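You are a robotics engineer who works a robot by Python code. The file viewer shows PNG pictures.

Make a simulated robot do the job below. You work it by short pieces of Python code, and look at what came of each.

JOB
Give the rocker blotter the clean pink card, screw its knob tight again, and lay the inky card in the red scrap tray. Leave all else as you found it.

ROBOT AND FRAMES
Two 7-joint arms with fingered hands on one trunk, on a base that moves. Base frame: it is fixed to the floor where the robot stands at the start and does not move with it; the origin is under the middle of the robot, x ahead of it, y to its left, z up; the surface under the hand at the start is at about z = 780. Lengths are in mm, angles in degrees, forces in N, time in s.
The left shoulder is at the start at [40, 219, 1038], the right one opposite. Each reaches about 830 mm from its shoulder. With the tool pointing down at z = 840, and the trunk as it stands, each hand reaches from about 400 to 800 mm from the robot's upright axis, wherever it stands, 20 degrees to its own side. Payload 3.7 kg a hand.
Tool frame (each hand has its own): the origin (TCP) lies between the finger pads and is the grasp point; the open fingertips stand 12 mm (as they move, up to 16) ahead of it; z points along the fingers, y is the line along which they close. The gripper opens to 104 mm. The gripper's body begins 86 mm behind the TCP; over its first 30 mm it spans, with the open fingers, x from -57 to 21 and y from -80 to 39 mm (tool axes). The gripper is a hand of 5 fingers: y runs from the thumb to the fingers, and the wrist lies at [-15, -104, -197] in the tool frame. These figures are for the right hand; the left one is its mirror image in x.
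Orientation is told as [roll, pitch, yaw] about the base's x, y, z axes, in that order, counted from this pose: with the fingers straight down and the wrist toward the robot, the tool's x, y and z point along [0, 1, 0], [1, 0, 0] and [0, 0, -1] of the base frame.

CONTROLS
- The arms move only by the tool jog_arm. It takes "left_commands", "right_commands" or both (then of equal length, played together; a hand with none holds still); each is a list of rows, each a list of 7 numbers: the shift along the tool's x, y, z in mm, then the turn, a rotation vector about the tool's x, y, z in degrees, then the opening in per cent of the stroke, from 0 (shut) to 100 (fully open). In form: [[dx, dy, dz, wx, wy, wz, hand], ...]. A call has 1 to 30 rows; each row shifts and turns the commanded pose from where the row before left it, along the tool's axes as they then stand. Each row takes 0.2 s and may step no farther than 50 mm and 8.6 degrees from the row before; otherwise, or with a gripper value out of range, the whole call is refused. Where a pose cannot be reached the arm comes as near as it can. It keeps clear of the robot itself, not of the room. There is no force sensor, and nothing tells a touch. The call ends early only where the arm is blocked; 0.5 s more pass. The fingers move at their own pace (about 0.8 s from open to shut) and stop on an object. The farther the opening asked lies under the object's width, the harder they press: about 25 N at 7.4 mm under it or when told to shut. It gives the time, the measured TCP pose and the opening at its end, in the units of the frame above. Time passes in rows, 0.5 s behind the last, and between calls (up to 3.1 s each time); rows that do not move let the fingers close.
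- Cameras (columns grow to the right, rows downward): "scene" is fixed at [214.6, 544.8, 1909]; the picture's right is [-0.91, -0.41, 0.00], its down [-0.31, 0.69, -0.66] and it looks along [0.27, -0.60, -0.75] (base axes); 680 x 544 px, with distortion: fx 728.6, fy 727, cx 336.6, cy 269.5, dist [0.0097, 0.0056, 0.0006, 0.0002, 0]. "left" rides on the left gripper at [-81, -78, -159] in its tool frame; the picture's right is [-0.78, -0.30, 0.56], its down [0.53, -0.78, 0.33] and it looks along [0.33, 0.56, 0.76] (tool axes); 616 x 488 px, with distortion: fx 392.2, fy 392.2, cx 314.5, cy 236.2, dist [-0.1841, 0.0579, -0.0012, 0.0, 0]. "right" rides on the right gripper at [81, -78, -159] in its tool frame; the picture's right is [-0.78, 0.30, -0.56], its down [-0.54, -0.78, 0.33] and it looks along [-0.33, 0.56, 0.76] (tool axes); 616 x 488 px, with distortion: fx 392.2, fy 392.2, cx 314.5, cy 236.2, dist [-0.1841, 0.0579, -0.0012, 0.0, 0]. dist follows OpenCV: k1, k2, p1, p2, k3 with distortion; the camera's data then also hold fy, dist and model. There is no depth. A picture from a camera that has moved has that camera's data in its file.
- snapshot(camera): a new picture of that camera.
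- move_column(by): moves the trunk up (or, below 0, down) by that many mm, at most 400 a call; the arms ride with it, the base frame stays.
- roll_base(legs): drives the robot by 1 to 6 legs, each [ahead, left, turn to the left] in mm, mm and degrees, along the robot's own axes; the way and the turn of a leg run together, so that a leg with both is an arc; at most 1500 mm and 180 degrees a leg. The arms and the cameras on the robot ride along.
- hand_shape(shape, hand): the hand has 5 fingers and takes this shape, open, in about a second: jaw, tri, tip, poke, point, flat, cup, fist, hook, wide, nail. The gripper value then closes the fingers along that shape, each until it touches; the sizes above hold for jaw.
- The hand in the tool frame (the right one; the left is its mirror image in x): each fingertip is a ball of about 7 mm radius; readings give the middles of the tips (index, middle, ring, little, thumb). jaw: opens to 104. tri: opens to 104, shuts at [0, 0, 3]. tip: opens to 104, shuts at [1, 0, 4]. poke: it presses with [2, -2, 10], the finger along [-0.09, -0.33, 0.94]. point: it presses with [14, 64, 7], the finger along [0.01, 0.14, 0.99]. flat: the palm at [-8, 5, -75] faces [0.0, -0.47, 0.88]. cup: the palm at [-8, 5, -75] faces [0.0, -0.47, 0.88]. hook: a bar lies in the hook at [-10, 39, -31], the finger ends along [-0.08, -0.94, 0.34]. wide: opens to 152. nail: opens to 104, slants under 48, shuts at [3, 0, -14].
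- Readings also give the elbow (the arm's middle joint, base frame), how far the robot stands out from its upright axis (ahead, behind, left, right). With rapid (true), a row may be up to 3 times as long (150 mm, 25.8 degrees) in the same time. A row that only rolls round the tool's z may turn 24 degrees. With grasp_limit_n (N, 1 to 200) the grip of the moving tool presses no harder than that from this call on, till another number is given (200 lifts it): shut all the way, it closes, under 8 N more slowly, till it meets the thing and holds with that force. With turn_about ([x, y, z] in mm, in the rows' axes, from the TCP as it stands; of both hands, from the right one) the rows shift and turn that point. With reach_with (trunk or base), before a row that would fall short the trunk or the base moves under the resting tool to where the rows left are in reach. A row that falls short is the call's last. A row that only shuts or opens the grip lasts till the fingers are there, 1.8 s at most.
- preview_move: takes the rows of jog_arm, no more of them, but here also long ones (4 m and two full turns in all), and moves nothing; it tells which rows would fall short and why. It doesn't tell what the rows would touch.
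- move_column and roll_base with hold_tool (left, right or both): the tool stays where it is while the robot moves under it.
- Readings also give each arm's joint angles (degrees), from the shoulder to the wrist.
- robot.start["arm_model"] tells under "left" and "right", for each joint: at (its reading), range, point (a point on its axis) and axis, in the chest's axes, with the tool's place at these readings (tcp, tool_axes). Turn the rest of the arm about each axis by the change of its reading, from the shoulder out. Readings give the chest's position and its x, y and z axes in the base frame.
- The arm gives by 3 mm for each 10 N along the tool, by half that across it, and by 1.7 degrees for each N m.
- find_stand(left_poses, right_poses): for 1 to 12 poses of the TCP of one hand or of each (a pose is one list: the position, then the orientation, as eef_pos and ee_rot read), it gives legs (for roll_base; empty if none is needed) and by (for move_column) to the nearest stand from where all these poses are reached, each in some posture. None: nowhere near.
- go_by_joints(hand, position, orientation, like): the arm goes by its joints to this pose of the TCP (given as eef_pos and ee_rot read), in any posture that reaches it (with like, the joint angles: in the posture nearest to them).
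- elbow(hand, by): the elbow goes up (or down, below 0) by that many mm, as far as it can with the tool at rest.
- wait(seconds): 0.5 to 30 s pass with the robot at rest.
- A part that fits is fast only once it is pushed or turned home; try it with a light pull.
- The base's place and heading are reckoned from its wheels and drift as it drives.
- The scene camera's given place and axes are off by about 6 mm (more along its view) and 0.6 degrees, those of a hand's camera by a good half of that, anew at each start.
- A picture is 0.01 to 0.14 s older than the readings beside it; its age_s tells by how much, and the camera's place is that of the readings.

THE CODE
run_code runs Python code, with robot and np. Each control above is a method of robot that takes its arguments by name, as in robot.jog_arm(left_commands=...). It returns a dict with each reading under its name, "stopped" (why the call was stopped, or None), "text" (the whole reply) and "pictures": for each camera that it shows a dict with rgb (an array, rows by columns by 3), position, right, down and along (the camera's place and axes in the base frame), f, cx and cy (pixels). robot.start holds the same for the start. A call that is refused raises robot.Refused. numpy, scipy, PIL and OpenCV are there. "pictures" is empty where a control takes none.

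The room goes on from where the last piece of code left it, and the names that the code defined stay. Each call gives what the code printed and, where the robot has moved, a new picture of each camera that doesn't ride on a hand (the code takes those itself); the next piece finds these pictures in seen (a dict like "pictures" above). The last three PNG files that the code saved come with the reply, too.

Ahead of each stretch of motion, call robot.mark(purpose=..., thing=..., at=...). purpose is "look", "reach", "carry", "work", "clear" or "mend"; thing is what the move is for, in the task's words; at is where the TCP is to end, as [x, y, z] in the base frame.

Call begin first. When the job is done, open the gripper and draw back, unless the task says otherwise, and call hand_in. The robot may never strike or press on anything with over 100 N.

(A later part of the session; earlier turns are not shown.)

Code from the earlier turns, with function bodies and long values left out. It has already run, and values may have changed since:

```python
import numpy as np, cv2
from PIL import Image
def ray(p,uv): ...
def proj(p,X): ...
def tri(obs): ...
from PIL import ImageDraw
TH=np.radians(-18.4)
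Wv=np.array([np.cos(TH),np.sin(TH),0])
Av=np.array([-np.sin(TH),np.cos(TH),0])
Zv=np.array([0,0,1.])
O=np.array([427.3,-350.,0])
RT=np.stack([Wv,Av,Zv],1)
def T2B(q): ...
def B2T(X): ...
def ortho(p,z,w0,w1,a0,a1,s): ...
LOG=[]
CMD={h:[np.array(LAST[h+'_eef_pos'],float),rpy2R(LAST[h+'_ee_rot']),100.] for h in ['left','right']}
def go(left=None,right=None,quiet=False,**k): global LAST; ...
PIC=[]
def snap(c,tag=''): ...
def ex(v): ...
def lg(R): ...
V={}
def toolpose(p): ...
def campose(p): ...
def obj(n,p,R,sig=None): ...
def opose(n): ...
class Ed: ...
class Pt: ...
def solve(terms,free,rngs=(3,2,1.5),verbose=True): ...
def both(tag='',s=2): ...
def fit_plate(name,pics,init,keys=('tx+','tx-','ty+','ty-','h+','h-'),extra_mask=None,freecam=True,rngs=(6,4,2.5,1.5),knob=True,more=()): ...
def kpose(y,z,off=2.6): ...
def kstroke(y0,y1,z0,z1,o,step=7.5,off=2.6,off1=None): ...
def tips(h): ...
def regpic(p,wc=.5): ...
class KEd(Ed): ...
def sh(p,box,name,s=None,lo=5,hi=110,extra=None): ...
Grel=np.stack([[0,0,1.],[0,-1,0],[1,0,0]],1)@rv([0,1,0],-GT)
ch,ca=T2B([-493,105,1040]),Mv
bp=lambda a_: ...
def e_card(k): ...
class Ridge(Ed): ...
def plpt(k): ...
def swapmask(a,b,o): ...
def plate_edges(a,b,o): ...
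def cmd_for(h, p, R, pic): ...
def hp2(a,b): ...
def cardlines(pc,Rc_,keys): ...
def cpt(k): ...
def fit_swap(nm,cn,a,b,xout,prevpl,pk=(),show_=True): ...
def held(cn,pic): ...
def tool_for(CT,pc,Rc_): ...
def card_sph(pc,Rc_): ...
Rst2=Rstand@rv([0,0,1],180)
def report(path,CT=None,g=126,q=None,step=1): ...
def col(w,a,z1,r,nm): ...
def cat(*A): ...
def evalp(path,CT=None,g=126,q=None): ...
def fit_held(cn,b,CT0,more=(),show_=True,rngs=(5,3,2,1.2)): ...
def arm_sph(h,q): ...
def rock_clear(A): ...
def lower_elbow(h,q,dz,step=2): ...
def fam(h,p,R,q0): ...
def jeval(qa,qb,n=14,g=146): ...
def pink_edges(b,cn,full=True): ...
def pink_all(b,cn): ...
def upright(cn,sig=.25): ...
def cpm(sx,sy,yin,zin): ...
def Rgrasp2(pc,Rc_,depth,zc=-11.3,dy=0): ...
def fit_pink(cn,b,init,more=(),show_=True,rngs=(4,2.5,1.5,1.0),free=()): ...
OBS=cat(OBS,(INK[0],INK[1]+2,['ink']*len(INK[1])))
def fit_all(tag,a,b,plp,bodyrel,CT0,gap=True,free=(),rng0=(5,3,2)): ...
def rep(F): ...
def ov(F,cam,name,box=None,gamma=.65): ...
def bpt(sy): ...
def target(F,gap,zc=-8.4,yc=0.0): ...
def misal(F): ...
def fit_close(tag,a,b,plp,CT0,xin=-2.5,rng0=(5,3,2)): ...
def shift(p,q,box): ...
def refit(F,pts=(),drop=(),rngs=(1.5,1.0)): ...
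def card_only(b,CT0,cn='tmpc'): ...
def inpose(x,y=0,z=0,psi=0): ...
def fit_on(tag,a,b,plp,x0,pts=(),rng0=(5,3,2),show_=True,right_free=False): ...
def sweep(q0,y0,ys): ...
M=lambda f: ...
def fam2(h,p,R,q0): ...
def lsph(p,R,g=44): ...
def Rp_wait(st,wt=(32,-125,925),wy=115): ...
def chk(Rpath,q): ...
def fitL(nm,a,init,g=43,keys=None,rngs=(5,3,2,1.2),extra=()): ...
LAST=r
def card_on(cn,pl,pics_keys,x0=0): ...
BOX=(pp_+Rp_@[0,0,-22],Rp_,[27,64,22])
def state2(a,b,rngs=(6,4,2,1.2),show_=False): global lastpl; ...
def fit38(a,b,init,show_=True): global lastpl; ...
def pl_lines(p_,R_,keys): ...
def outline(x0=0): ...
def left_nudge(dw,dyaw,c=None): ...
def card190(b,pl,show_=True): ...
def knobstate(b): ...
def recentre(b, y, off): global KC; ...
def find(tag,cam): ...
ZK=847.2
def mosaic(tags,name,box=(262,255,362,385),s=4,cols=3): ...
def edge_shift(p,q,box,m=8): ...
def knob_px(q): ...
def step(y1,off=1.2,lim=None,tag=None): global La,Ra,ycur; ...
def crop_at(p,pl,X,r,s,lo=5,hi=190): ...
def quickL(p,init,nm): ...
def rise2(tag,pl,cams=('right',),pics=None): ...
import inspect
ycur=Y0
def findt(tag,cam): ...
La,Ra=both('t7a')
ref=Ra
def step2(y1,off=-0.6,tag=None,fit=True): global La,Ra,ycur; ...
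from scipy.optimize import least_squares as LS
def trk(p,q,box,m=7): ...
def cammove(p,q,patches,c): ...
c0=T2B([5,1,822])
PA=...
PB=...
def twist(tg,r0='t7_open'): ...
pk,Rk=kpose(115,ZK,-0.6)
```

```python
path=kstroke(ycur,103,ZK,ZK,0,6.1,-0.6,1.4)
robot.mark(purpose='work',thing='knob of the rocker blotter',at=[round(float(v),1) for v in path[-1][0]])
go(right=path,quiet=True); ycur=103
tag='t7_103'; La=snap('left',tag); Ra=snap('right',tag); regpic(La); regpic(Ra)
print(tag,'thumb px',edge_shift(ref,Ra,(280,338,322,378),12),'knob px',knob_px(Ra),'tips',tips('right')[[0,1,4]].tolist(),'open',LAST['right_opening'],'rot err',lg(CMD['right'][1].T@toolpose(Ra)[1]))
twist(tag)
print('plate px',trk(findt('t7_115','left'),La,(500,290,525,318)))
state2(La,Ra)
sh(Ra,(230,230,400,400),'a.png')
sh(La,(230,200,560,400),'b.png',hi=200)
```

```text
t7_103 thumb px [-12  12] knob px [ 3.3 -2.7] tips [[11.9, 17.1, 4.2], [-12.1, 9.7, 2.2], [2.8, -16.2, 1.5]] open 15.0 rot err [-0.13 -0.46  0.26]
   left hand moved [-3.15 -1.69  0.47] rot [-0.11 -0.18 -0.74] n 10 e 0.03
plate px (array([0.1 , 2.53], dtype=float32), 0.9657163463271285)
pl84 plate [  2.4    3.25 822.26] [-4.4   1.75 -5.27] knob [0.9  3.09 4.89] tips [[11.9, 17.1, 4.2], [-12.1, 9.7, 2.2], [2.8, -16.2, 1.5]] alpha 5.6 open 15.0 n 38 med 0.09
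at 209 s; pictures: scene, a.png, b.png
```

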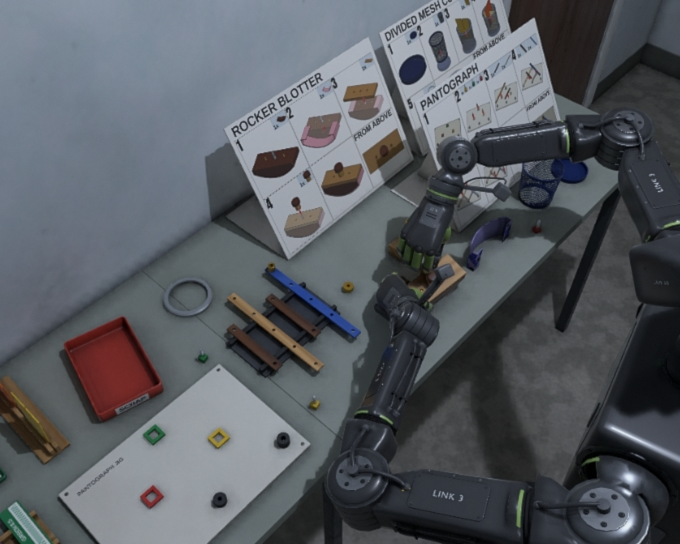

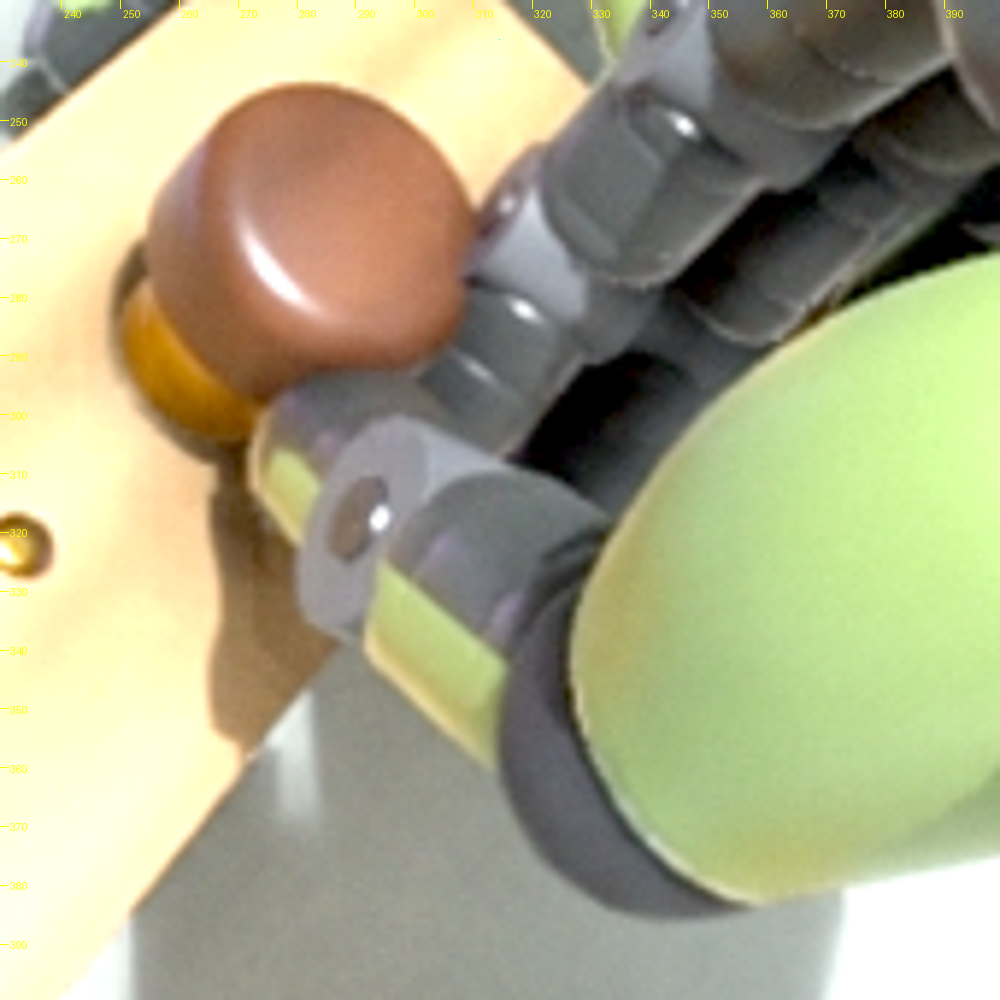

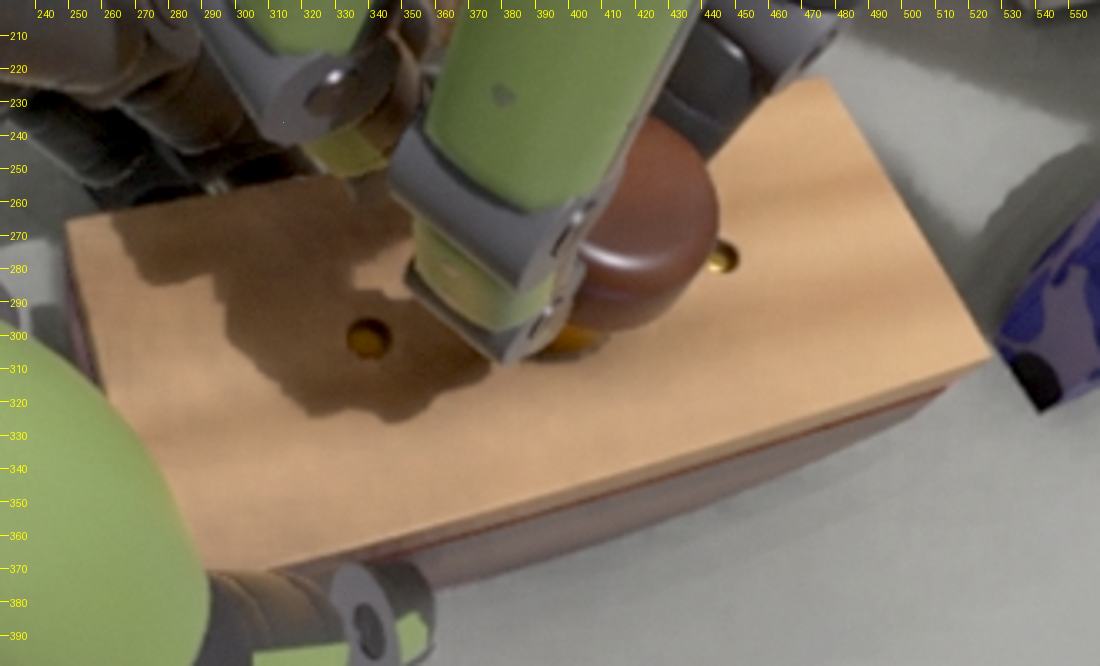

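```python
La,Ra=both('t7_out')
r=robot.snapshot(camera='right'); print(r['text'])
print([(i,p.get('tag'),p['cam'],p['rd']['time_s'] if 'rd' in p else None) for i,p in enumerate(PIC)][:75])
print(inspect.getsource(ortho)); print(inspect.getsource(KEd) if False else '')
```

```text
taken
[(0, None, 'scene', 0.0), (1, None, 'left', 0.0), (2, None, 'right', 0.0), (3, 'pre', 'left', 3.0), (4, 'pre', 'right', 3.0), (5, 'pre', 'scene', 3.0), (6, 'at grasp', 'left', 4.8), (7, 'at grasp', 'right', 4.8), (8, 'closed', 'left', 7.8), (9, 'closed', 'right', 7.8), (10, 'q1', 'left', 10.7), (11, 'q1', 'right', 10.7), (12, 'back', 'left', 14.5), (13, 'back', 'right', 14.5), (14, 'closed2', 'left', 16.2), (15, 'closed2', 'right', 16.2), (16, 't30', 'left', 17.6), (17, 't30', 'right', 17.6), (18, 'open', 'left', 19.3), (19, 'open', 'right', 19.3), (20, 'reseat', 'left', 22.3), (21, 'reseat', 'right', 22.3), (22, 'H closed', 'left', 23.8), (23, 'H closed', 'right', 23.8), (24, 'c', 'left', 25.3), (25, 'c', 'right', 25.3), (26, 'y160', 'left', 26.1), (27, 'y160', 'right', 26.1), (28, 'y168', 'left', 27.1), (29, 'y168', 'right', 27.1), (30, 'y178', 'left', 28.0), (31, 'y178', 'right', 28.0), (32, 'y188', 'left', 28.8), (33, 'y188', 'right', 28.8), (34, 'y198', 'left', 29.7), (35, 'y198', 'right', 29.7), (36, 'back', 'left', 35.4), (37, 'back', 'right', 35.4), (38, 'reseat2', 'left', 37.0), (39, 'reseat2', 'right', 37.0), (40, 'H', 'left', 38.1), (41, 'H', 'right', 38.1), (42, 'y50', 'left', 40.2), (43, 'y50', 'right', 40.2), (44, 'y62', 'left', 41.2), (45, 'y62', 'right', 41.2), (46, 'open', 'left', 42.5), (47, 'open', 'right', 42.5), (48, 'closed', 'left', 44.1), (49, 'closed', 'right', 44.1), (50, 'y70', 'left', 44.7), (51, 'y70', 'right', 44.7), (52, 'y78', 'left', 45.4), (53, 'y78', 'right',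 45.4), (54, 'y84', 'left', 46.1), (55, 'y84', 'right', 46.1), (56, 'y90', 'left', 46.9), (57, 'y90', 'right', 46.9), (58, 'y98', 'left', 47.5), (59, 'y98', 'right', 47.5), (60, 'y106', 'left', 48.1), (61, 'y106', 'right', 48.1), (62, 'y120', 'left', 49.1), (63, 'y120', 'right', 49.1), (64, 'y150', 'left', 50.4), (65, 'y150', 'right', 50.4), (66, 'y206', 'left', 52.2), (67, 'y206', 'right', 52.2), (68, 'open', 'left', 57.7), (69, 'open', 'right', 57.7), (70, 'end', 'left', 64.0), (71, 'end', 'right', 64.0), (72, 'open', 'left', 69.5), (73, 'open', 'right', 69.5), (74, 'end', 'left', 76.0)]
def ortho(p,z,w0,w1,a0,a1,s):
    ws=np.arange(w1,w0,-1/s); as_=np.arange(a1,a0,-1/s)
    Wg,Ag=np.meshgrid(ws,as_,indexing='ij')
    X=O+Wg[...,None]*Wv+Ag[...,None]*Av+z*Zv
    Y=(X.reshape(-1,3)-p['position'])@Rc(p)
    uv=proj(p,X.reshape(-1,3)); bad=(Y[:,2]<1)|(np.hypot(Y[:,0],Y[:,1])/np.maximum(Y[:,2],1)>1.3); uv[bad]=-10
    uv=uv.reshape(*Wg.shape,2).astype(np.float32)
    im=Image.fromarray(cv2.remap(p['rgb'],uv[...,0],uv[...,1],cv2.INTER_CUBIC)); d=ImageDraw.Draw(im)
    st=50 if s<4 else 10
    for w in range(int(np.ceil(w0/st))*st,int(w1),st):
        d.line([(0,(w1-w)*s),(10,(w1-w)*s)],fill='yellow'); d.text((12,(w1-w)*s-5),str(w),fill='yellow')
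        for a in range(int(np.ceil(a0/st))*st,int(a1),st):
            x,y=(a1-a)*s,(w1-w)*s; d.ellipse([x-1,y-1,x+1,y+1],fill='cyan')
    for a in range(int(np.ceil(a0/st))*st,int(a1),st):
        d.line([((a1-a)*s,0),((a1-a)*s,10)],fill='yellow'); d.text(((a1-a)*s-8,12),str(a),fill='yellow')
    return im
at 209 s; pictures: l.png, r.png
```

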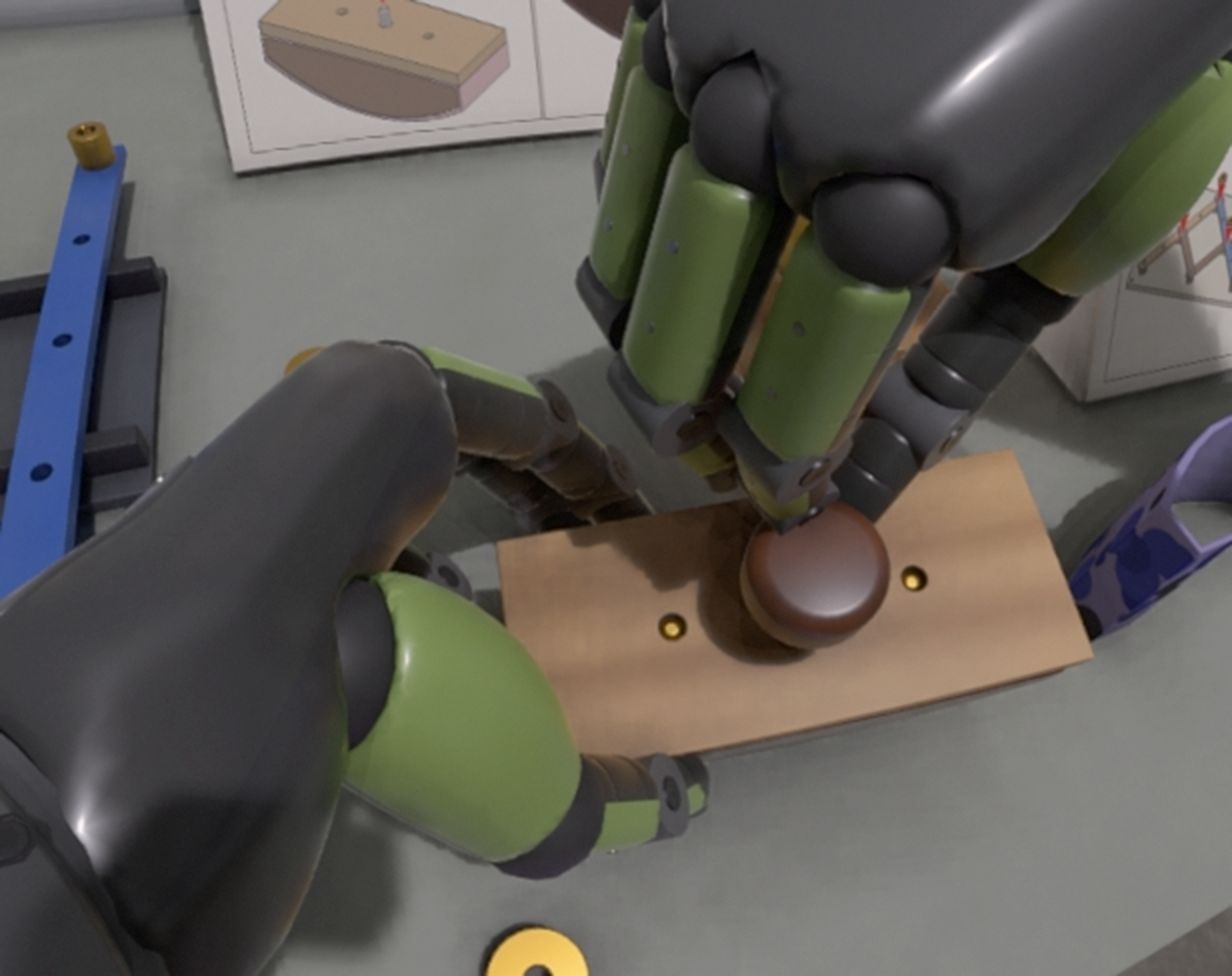

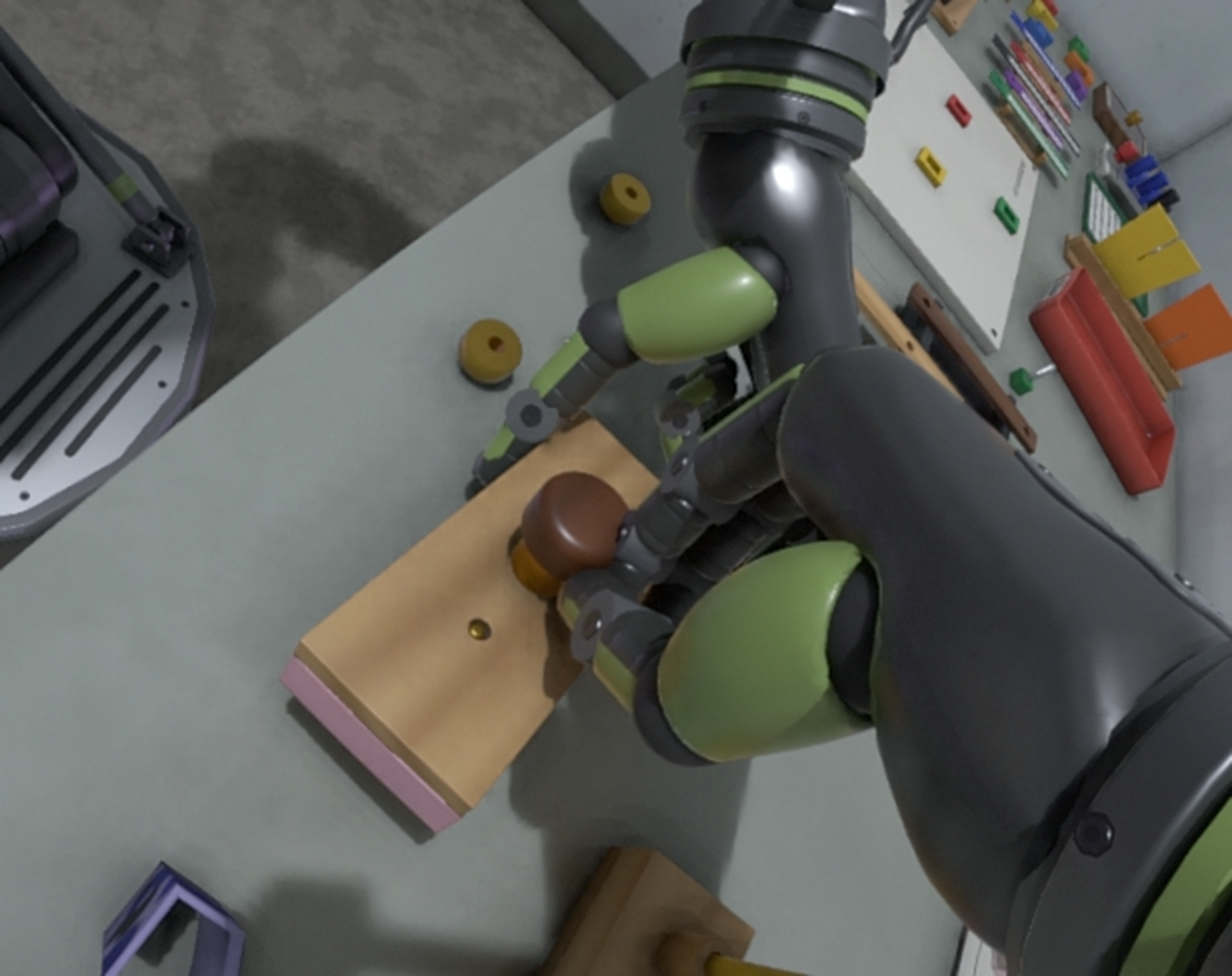

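```python
def rect(p,cw,ca,z=852.5,h=26,s=6):
    ws=cw+np.arange(h,-h,-1/s); as_=ca+np.arange(h,-h,-1/s)
    Wg,Ag=np.meshgrid(ws,as_,indexing='ij'); X=O+Wg[...,None]*Wv+Ag[...,None]*Av+z*Zv
    uv=proj(p,X.reshape(-1,3)).reshape(*Wg.shape,2).astype(np.float32)
    return cv2.remap(p['rgb'].astype(np.float32),uv[...,0],uv[...,1],cv2.INTER_CUBIC)
idx={}
for i,p in enumerate(PIC): idx[(p.get('tag'),p['cam'])]=i
sel=[3,4,6,7,12,13,17,19,21,35,36,37,39,41]+[idx[k] for k in [('ctx_a','left'),('t7_open','right'),('t7_147','right'),('t7_131','right'),('t7_115','right'),('t7_103','right'),('t7_103','left'),('t7_out','right'),('t7_out','left')]]
def grid(ims,cols,name):
    while len(ims)%cols: ims.append(ims[0]*0)
    Image.fromarray(np.vstack([np.hstack(ims[i:i+cols]) for i in range(0,len(ims),cols)])).save(name)
ims=[]
for i in sel:
    p=PIC[i]; a_=rect(p,2,1,s=5); a_=(255*np.clip((a_-5)/150,0,1)**.8).astype(np.uint8); im=Image.fromarray(a_); ImageDraw.Draw(im).text((3,3),'%d %s %s'%(i,p.get('tag'),p['cam'][0]),fill=(0,255,255)); ims.append(np.array(im))
grid(ims,6,'a.png')
```

```text
at 209 s; pictures: a.png
```

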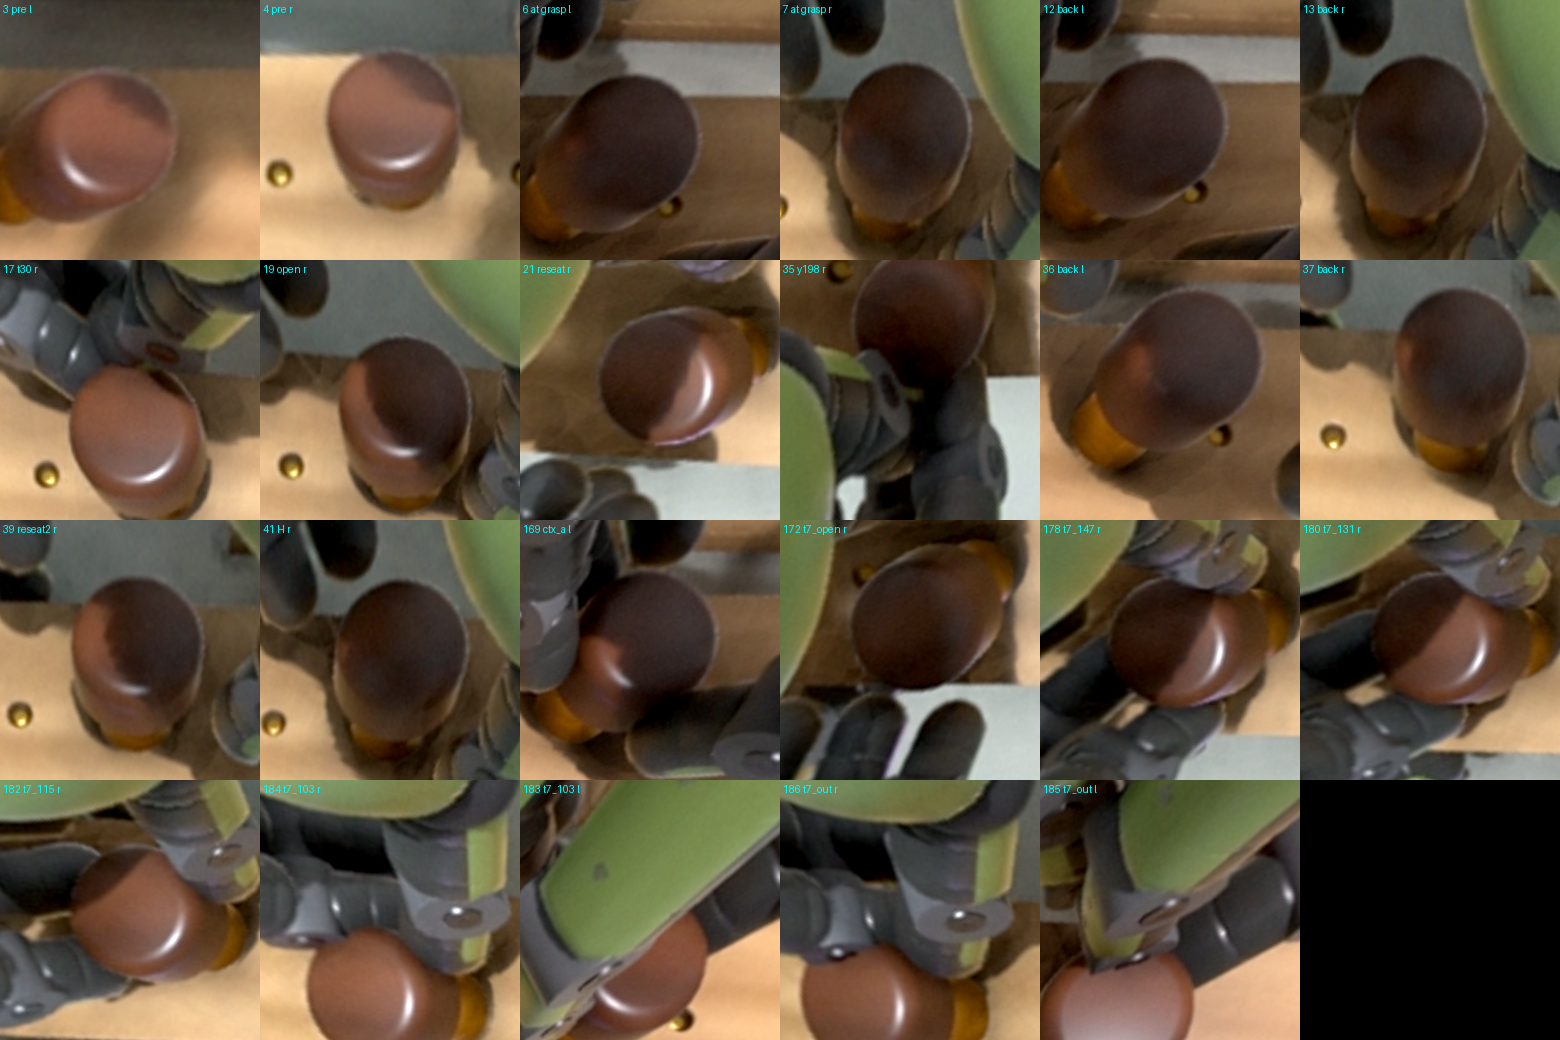

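```python
cen={3:(5,6),4:(6,1),17:(-8,2),21:(3,2),178:(5,3),180:(4,3),182:(2,2),184:(-14,4),186:(-17,5),185:(-20,13)}
ims=[];ims2=[]
for i,(cw,ca) in cen.items():
    p=PIC[i]; a_=rect(p,cw,ca,h=18,s=8); lin=(a_.clip(0,255)/255)**2.2
    d=cv2.GaussianBlur(lin[...,0]-lin[...,2]*1.0,(0,0),4)
    m=np.percentile(d[90:200,90:200],70)
    g=(255*np.clip((d/m-.7)/.5,0,1)).astype(np.uint8); im=Image.fromarray(cv2.applyColorMap(g,cv2.COLORMAP_TURBO)[...,::-1].copy()); ImageDraw.Draw(im).text((3,3),'%d %s %s'%(i,p.get('tag'),p['cam'][0]),fill=(255,255,255)); ims.append(np.array(im))
    ims2.append((255*np.clip((a_-5)/150,0,1)**.8).astype(np.uint8))
grid(ims[:5]+ims2[:5]+ims[5:]+ims2[5:],5,'a.png')
```

```text
at 209 s; pictures: a.png
```

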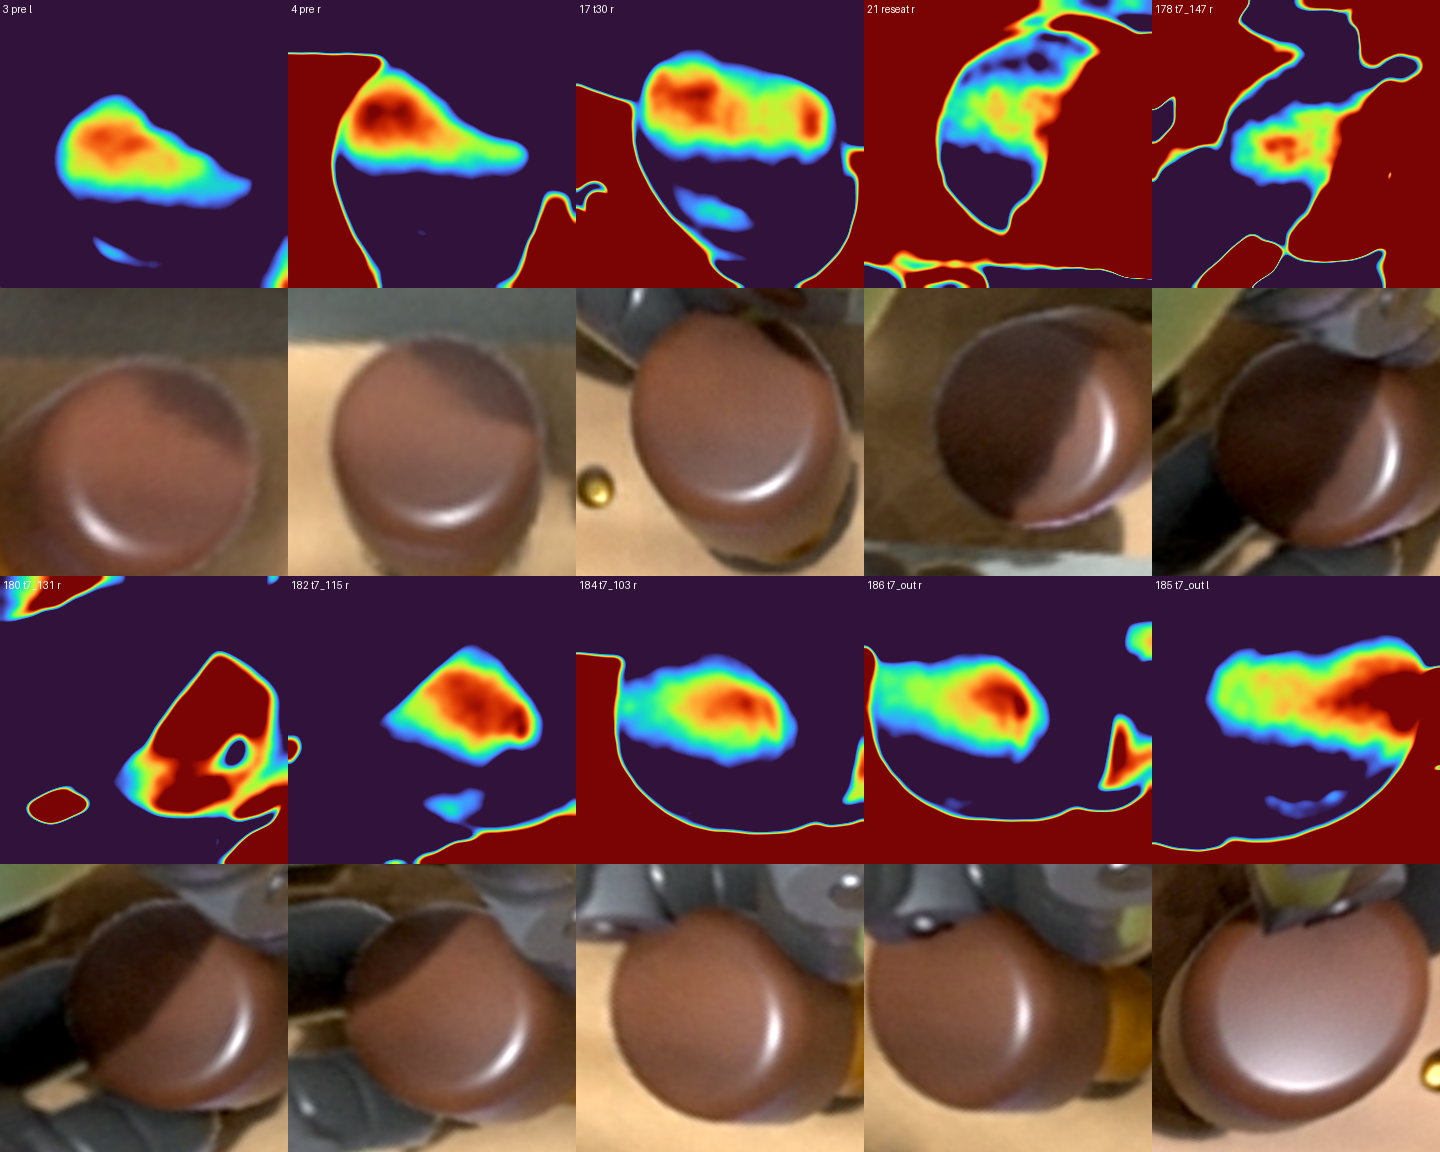

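```python
tg2=[13,21,37,41,47,57,61,63,65,67,69,71,73]+[idx[(t,'right')] for t in ['overspot','knob0','tight1','knob1','tight2','knob2','tight3a','tight3b','knob3','t4_103','t5open','t5_95','t6_63','ctx_a','t7_open','t7a','t7_159']]
ims=[]
for i in tg2:
    p=PIC[i]; a_=rect(p,4,1.5,h=20,s=6); lin=(a_.clip(1,255)/255)**2.2
    d=np.log(np.maximum(cv2.GaussianBlur(lin[...,0]-lin[...,2]*.9,(0,0),4),1e-4))
    m=np.median(d[80:160,80:160])
    g=(255*np.clip((d-m)/1.2+.5,0,1)).astype(np.uint8); im=Image.fromarray(np.dstack([g]*3)); ImageDraw.Draw(im).text((3,3),'%d %s'%(i,p.get('tag')),fill=(255,0,0)); ims.append(np.array(im))
grid(ims,6,'a.png')
```

```text
at 209 s; pictures: a.png
```

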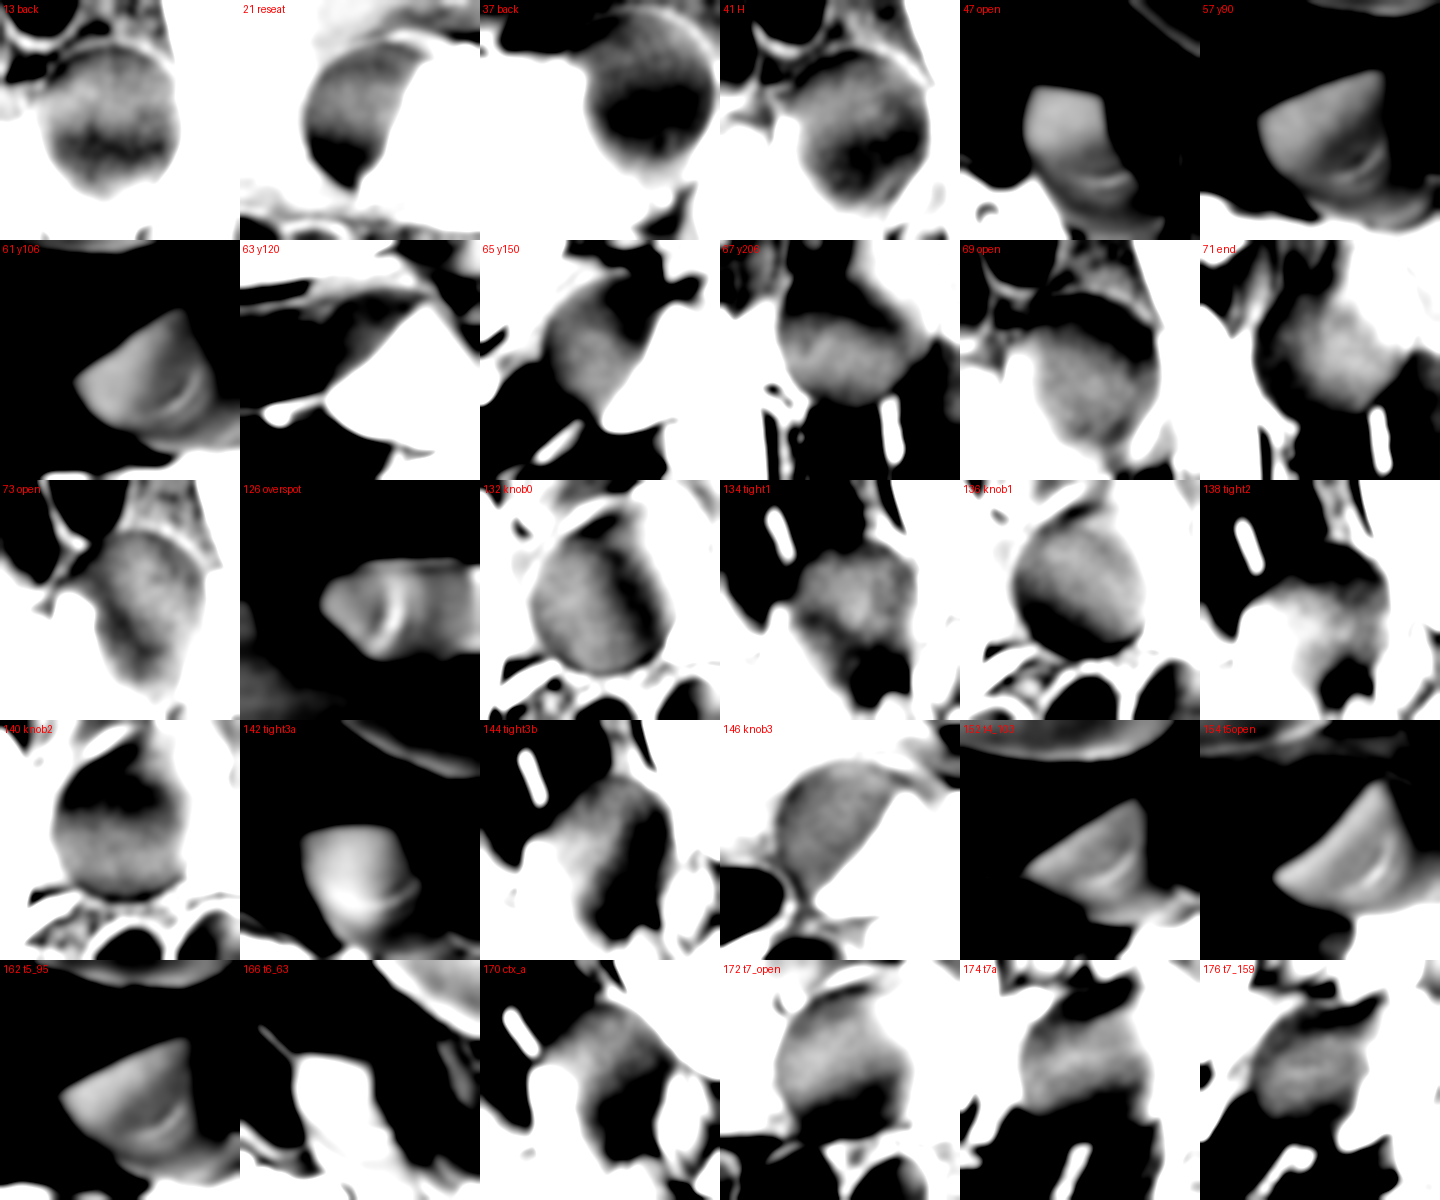

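```python
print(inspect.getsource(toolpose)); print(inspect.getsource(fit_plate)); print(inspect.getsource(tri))
for p in (La,Ra):
    tp,tR=toolpose(p); print(p['cam'],B2T(tp),B2T(CMD[p['cam']][0]),lg(tR@CMD[p['cam']][1].T))
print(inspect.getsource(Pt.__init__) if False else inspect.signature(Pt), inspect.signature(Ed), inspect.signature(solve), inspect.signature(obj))
```

```text
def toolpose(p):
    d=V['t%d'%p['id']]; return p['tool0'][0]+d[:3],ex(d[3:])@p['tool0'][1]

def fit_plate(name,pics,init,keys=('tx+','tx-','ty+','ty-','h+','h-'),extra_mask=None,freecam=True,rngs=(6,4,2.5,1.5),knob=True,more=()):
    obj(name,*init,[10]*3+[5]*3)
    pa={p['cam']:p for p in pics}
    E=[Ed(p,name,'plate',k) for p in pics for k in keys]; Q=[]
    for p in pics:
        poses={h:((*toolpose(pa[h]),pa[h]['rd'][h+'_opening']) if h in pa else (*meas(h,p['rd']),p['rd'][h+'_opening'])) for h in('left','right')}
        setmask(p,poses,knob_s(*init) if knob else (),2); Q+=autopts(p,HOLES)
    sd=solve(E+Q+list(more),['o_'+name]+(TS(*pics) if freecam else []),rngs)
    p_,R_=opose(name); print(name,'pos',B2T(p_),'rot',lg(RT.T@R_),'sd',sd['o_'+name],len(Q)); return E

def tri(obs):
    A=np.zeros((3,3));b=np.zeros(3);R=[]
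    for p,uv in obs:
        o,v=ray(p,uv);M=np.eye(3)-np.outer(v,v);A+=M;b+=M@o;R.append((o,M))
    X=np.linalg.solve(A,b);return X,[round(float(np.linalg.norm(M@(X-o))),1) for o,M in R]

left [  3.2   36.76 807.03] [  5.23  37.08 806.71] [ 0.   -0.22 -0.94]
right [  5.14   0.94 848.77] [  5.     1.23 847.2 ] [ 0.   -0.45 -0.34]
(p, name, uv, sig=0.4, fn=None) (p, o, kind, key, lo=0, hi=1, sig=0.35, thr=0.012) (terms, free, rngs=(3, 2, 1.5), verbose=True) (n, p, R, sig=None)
at 209 s; pictures: none, as the robot has not moved
```

```python
from scipy.optimize import least_squares as LS
# plate-top points, picked in the 2x pictures
hl,hw=63.7,26.8
obsL={( hw, hl):(497,543),( hw,-hl):(1011,450),(-hw,-hl):(1093,658)}
obsR={(-hw,-hl):(303,640),( hw,-hl):(472,807),(-hw, hl):(596,419)}
def proj2(p,X):
    cp,cR=campose(p); q=dict(p); q['position']=cp; q['right'],q['down'],q['along']=cR[:,0],cR[:,1],cR[:,2]; return proj(q,X)
def f(x):
    p_=T2B(x[:3]); R_=RT@ex(x[3:]); r=[]
    for p,ob in ((La,obsL),(Ra,obsR)):
        for k,uv in ob.items(): r+=list(proj2(p,p_+R_@[k[0],k[1],0])[0]-(np.array(uv)/2-.25))
    return np.array(r)
s=LS(f,[-5,1,822,0,-12,-5]); print(s.x,s.fun.round(1))
obj('plX',T2B(s.x[:3]),RT@ex(s.x[3:]),[5]*3+[4]*3); lastpl='plX'
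E,k=state2(La,Ra,rngs=(3,2,1.2),show_=True)
```

```text
[-11.61   7.07 829.03 -11.55  -8.93  -9.74] [-1.   0.4  1.8  2.4  1.   4.3  2.1  0.   3.6  5.  -0.6 -0.3]
pl85 plate [-12.05   6.36 829.15] [-11.02  -9.48  -8.5 ] knob [19.87 15.58 -1.4 ] tips [[11.9, 17.1, 4.2], [-12.1, 9.7, 2.2], [2.8, -16.2, 1.5]] alpha -28.2 open 15.0 n 108 med 0.11
at 209 s; pictures: a.png, b.png
```

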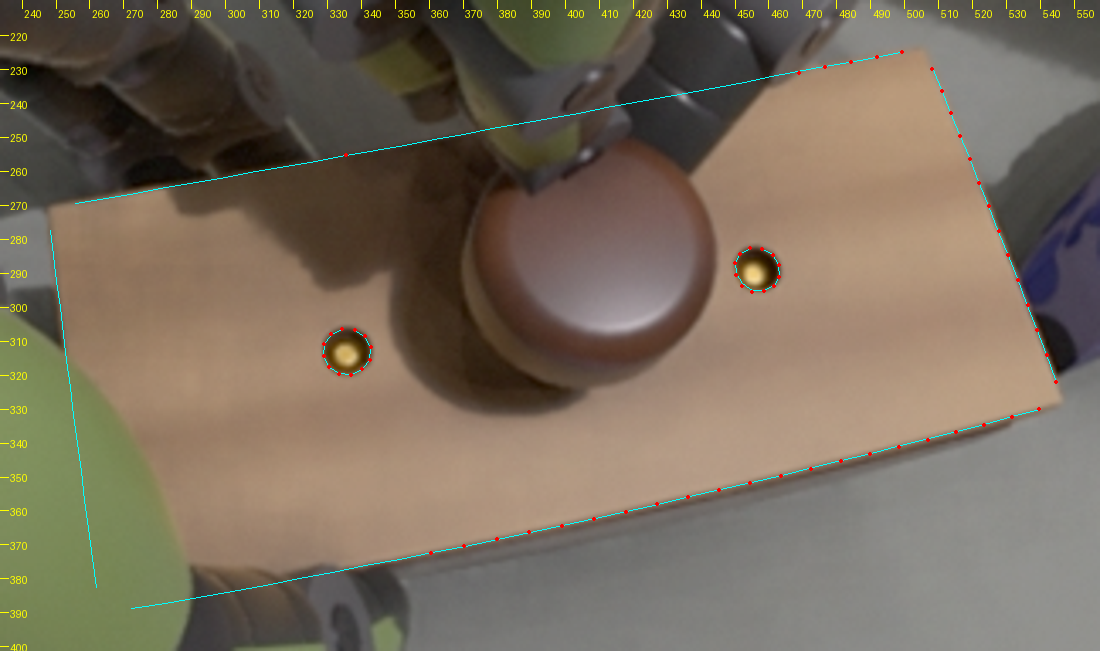

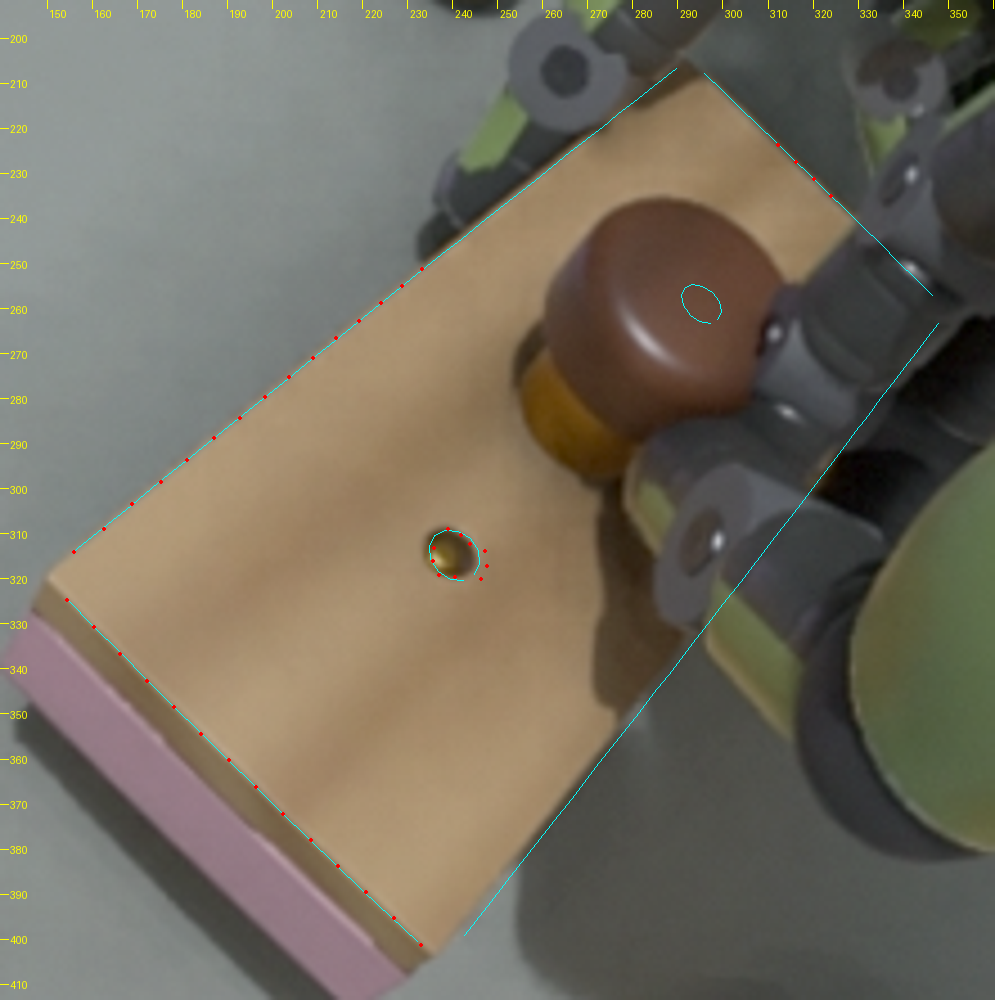

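```python
def disc(p,po,Ro,r=11.5,z=30.3,ds=.5):
    g=np.arange(-r,r+.01,ds); X,Y=np.meshgrid(g,g,indexing='ij'); m=X**2+Y**2<r*r
    P=po+np.c_[X[m],Y[m],np.full(m.sum(),z)]@Ro.T; uv=proj2(p,P).astype(np.float32)
    c=cv2.remap(cv2.GaussianBlur(p['rgb'].astype(np.float32),(0,0),.7),uv[:,0][None],uv[:,1][None],cv2.INTER_LINEAR)[0]
    lin=(c.clip(1,255)/255)**2.2
    return X[m],Y[m],np.log(np.maximum(lin[:,0]-.9*lin[:,2],1e-4)),lin
def band(p,po,Ro,keep=None,lab=''):
    x,y,d,lin=disc(p,po,Ro); k=np.ones(len(x),bool) if keep is None else keep(x,y,lin)
    x,y,d=x[k],y[k],d[k]; best=[]
    for th in np.arange(-60,60,.5):
        u=x*np.cos(np.radians(th))+y*np.sin(np.radians(th))
        A=np.stack([np.maximum(0,1-abs(u-c)/2.9) for c in np.linspace(-11.6,11.6,9)],1)
        co=np.linalg.lstsq(A,d,rcond=None)[0]; best.append((np.std(d-A@co),th,co))
    e,th,co=min(best,key=lambda t:t[0]); print(lab.ljust(12),'angle',th,'rms %.3f'%e,'n',len(x),'profile',(co-co.max()).round(2)); return th
pN,RN=opose('pl85')
band(PIC[186],pN,RN,lambda x,y,l:(x<9.5)|(y<0),'now right')
band(PIC[185],pN,RN,lambda x,y,l:(x<6),'now left')
print([k for k in V if k.startswith('o_pl')][:14])
for nm in [k[2:] for k in V if k.startswith('o_pl')][:14]:
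    p_,R_=opose(nm); print(nm,B2T(p_),lg(RT.T@R_))
```

```text
now right    angle 11.0 rms 0.445 n 1607 profile [-0.44 -0.58 -0.42 -0.16  0.   -0.07 -0.03 -4.14 -9.27]
now left     angle 2.0 rms 0.116 n 1328 profile [ -2.78  -3.18  -3.21  -2.98  -2.86  -2.89  -3.22 -18.15   0.  ]
['o_plate0', 'o_pl3', 'o_pl4', 'o_pl5', 'o_pl6', 'o_pl7', 'o_pl8', 'o_pl9', 'o_pl10', 'o_pl11', 'o_pl12', 'o_pl13', 'o_pl14', 'o_pl15']
plate0 [  4.56   2.51 822.69] [-0.03 -0.42 -0.33]
pl3 [  5.86   2.57 822.7 ] [-0.17 -0.33 -0.85]
pl4 [ 12.06   4.48 823.99] [-2.09  2.02  1.84]
pl5 [  5.98   2.46 822.55] [-0.06 -0.09 -0.31]
pl6 [  6.46   2.79 822.94] [-0.73  0.07 -0.08]
pl7 [ -2.43   1.2  824.6 ] [-0.59 -5.53 -5.63]
pl8 [  1.93  -1.12 824.02] [ 1.79 -2.78 -3.96]
pl9 [  3.23   1.34 822.54] [ 0.28 -0.   -3.39]
pl10 [  3.82   0.08 822.27] [ 0.5   0.4  -2.86]
pl11 [  3.43   0.69 823.66] [ 0.62 -0.17 -3.24]
pl12 [  3.21  -0.58 822.38] [ 1.31 -0.72 -3.69]
pl13 [  2.57  -0.84 822.53] [ 1.49 -0.63 -2.87]
pl14 [  2.75  -0.62 823.36] [ 1.84 -1.12 -2.56]
pl15 [  1.62  -0.64 821.39] [ 1.58  0.14 -2.18]
at 209 s; pictures: none, as the robot has not moved
```

```python
def discim(p,po,Ro,h=16,s=8,z=30.3):
    g=np.arange(h,-h,-1/s); X,Y=np.meshgrid(g,g,indexing='ij')
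    uv=proj2(p,po+np.c_[X.ravel(),Y.ravel(),np.full(X.size,z)]@Ro.T).astype(np.float32).reshape(*X.shape,2)
    c=cv2.remap(p['rgb'].astype(np.float32),uv[...,0],uv[...,1],cv2.INTER_CUBIC); lin=(c.clip(1,255)/255)**2.2
    d=np.log(np.maximum(cv2.GaussianBlur(lin[...,0]-lin[...,2]*.9,(0,0),4),1e-4)); m=np.median(d[90:170,90:170])
    return np.dstack([(255*np.clip((d-m)/.9+.5,0,1)).astype(np.uint8)]*3)
L_=[(4,'plate0',lambda x,y,l:(x-0.6*y<6)),(3,'plate0',lambda x,y,l:(x-0.6*y<6)),(7,'plate0',lambda x,y,l:y<6),(13,'pl5',lambda x,y,l:y<7),(17,'pl7',lambda x,y,l:x<7),(172,'pl78',lambda x,y,l:y>-6),(186,'pl85',lambda x,y,l:x<6),(185,'pl85',lambda x,y,l:(x<3.5))]
ims=[]
for i,nm,k in L_:
    po,Ro=opose(nm); band(PIC[i],po,Ro,lambda x,y,l:k(x,y,l)&(x*x+y*y<100),'%d %s'%(i,PIC[i].get('tag'))); im=Image.fromarray(discim(PIC[i],po,Ro)); ImageDraw.Draw(im).text((3,3),'%d %s'%(i,PIC[i].get('tag')),fill=(255,0,0)); ims.append(np.array(im))
grid(ims,4,'a.png')
```

```text
4 pre        angle -0.5 rms 0.094 n 1011 profile [-3.21 -3.42 -3.31 -2.98 -2.78 -2.78 -2.74 -2.9   0.  ]
3 pre        angle -1.5 rms 0.090 n 1011 profile [-2.97 -3.3  -3.27 -2.94 -2.78 -2.73 -2.78 -2.91  0.  ]
7 at grasp   angle -1.0 rms 0.071 n 1053 profile [-0.48 -0.57 -0.59 -0.26 -0.06  0.   -0.02 -0.36 -0.41]
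13 back      angle -1.5 rms 0.071 n 1115 profile [ 0.   -0.62 -0.69 -0.31 -0.12 -0.02 -0.17 -0.41 -0.66]
17 t30       angle -4.0 rms 0.057 n 1115 profile [-3.11 -3.41 -3.36 -3.04 -2.91 -2.93 -3.11 -4.12  0.  ]
172 t7_open  angle 24.5 rms 0.069 n 1053 profile [-1.02 -1.08 -1.13 -0.54 -0.14 -0.02  0.   -0.31 -0.51]
186 t7_out   angle 4.5 rms 0.109 n 1053 profile [ -3.22  -3.56  -3.43  -3.13  -3.02  -2.95  -3.39 -12.89   0.  ]
185 t7_out   angle -19.5 rms 0.064 n 876 profile [-3.04 -3.2  -3.17 -3.   -2.9  -2.82 -2.7  -2.52  0.  ]
at 209 s; pictures: a.png
```

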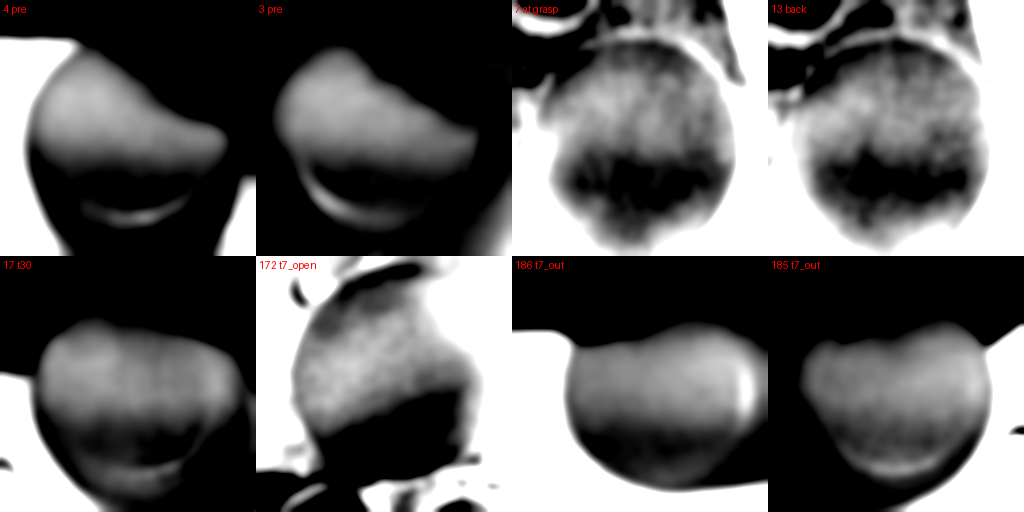

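```python
print('Grel',Grel); print('Rst2',RT.T@Rst2); print(B2T(opose('ink6')[0]),RT.T@opose('ink6')[1]); print('BOX',BOX); print('OBS',len(OBS), type(OBS))
```

```text
Grel [[ 0.17  0.    0.98]
 [ 0.   -1.    0.  ]
 [ 0.98  0.   -0.17]]
Rst2 [[ 0. -0. -1.]
 [ 0. -1. -0.]
 [-1. -0.  0.]]
[ -34.97 -170.84  808.1 ] [[ 0.    0.01 -1.  ]
 [-0.   -1.   -0.01]
 [-1.    0.   -0.  ]]
BOX (array([ 431.24, -349.85,  801.04]), array([[ 0.95,  0.3 , -0.  ],
       [-0.3 ,  0.95, -0.  ],
       [ 0.  ,  0.  ,  1.  ]]), [27, 64, 22])
OBS 3 <class 'tuple'>
at 209 s; pictures: none, as the robot has not moved
```

```python
so=np.array([l['stands out'] for l in LOG if 'stands out' in l]); print(so.min(0),robot.start['stands out'])
print(LAST['robot x, y, heading'],B2T([LAST['robot x, y, heading'][0],LAST['robot x, y, heading'][1],0]),np.degrees(TH),ch,ca)
sc=snap('scene','ctx_s'); regpic(sc)
im=ortho(sc,810,150,480,380,760,3); im.save('a.png')
ims=[]
for k in [('t7_open','right'),('t7_147','right'),('t7_131','right'),('t7_out','right')]:
    p=PIC[idx[k]]; g=(255*(p['rgb']/255.)**.7).astype(np.uint8); ims.append(np.array(Image.fromarray(g).resize((924,732),Image.LANCZOS)))
grid(ims,2,'b.png')
```

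```text
[519. 406. 272. 282.] [530.0, 410.0, 312.0, 532.0]
[-4.6, -93.5, -6.3] [-490.78  107.06    0.  ] -18.400000000000002 [  -7.35  -94.75 1040.  ] 13
at 209 s; pictures: a.png, b.png
```

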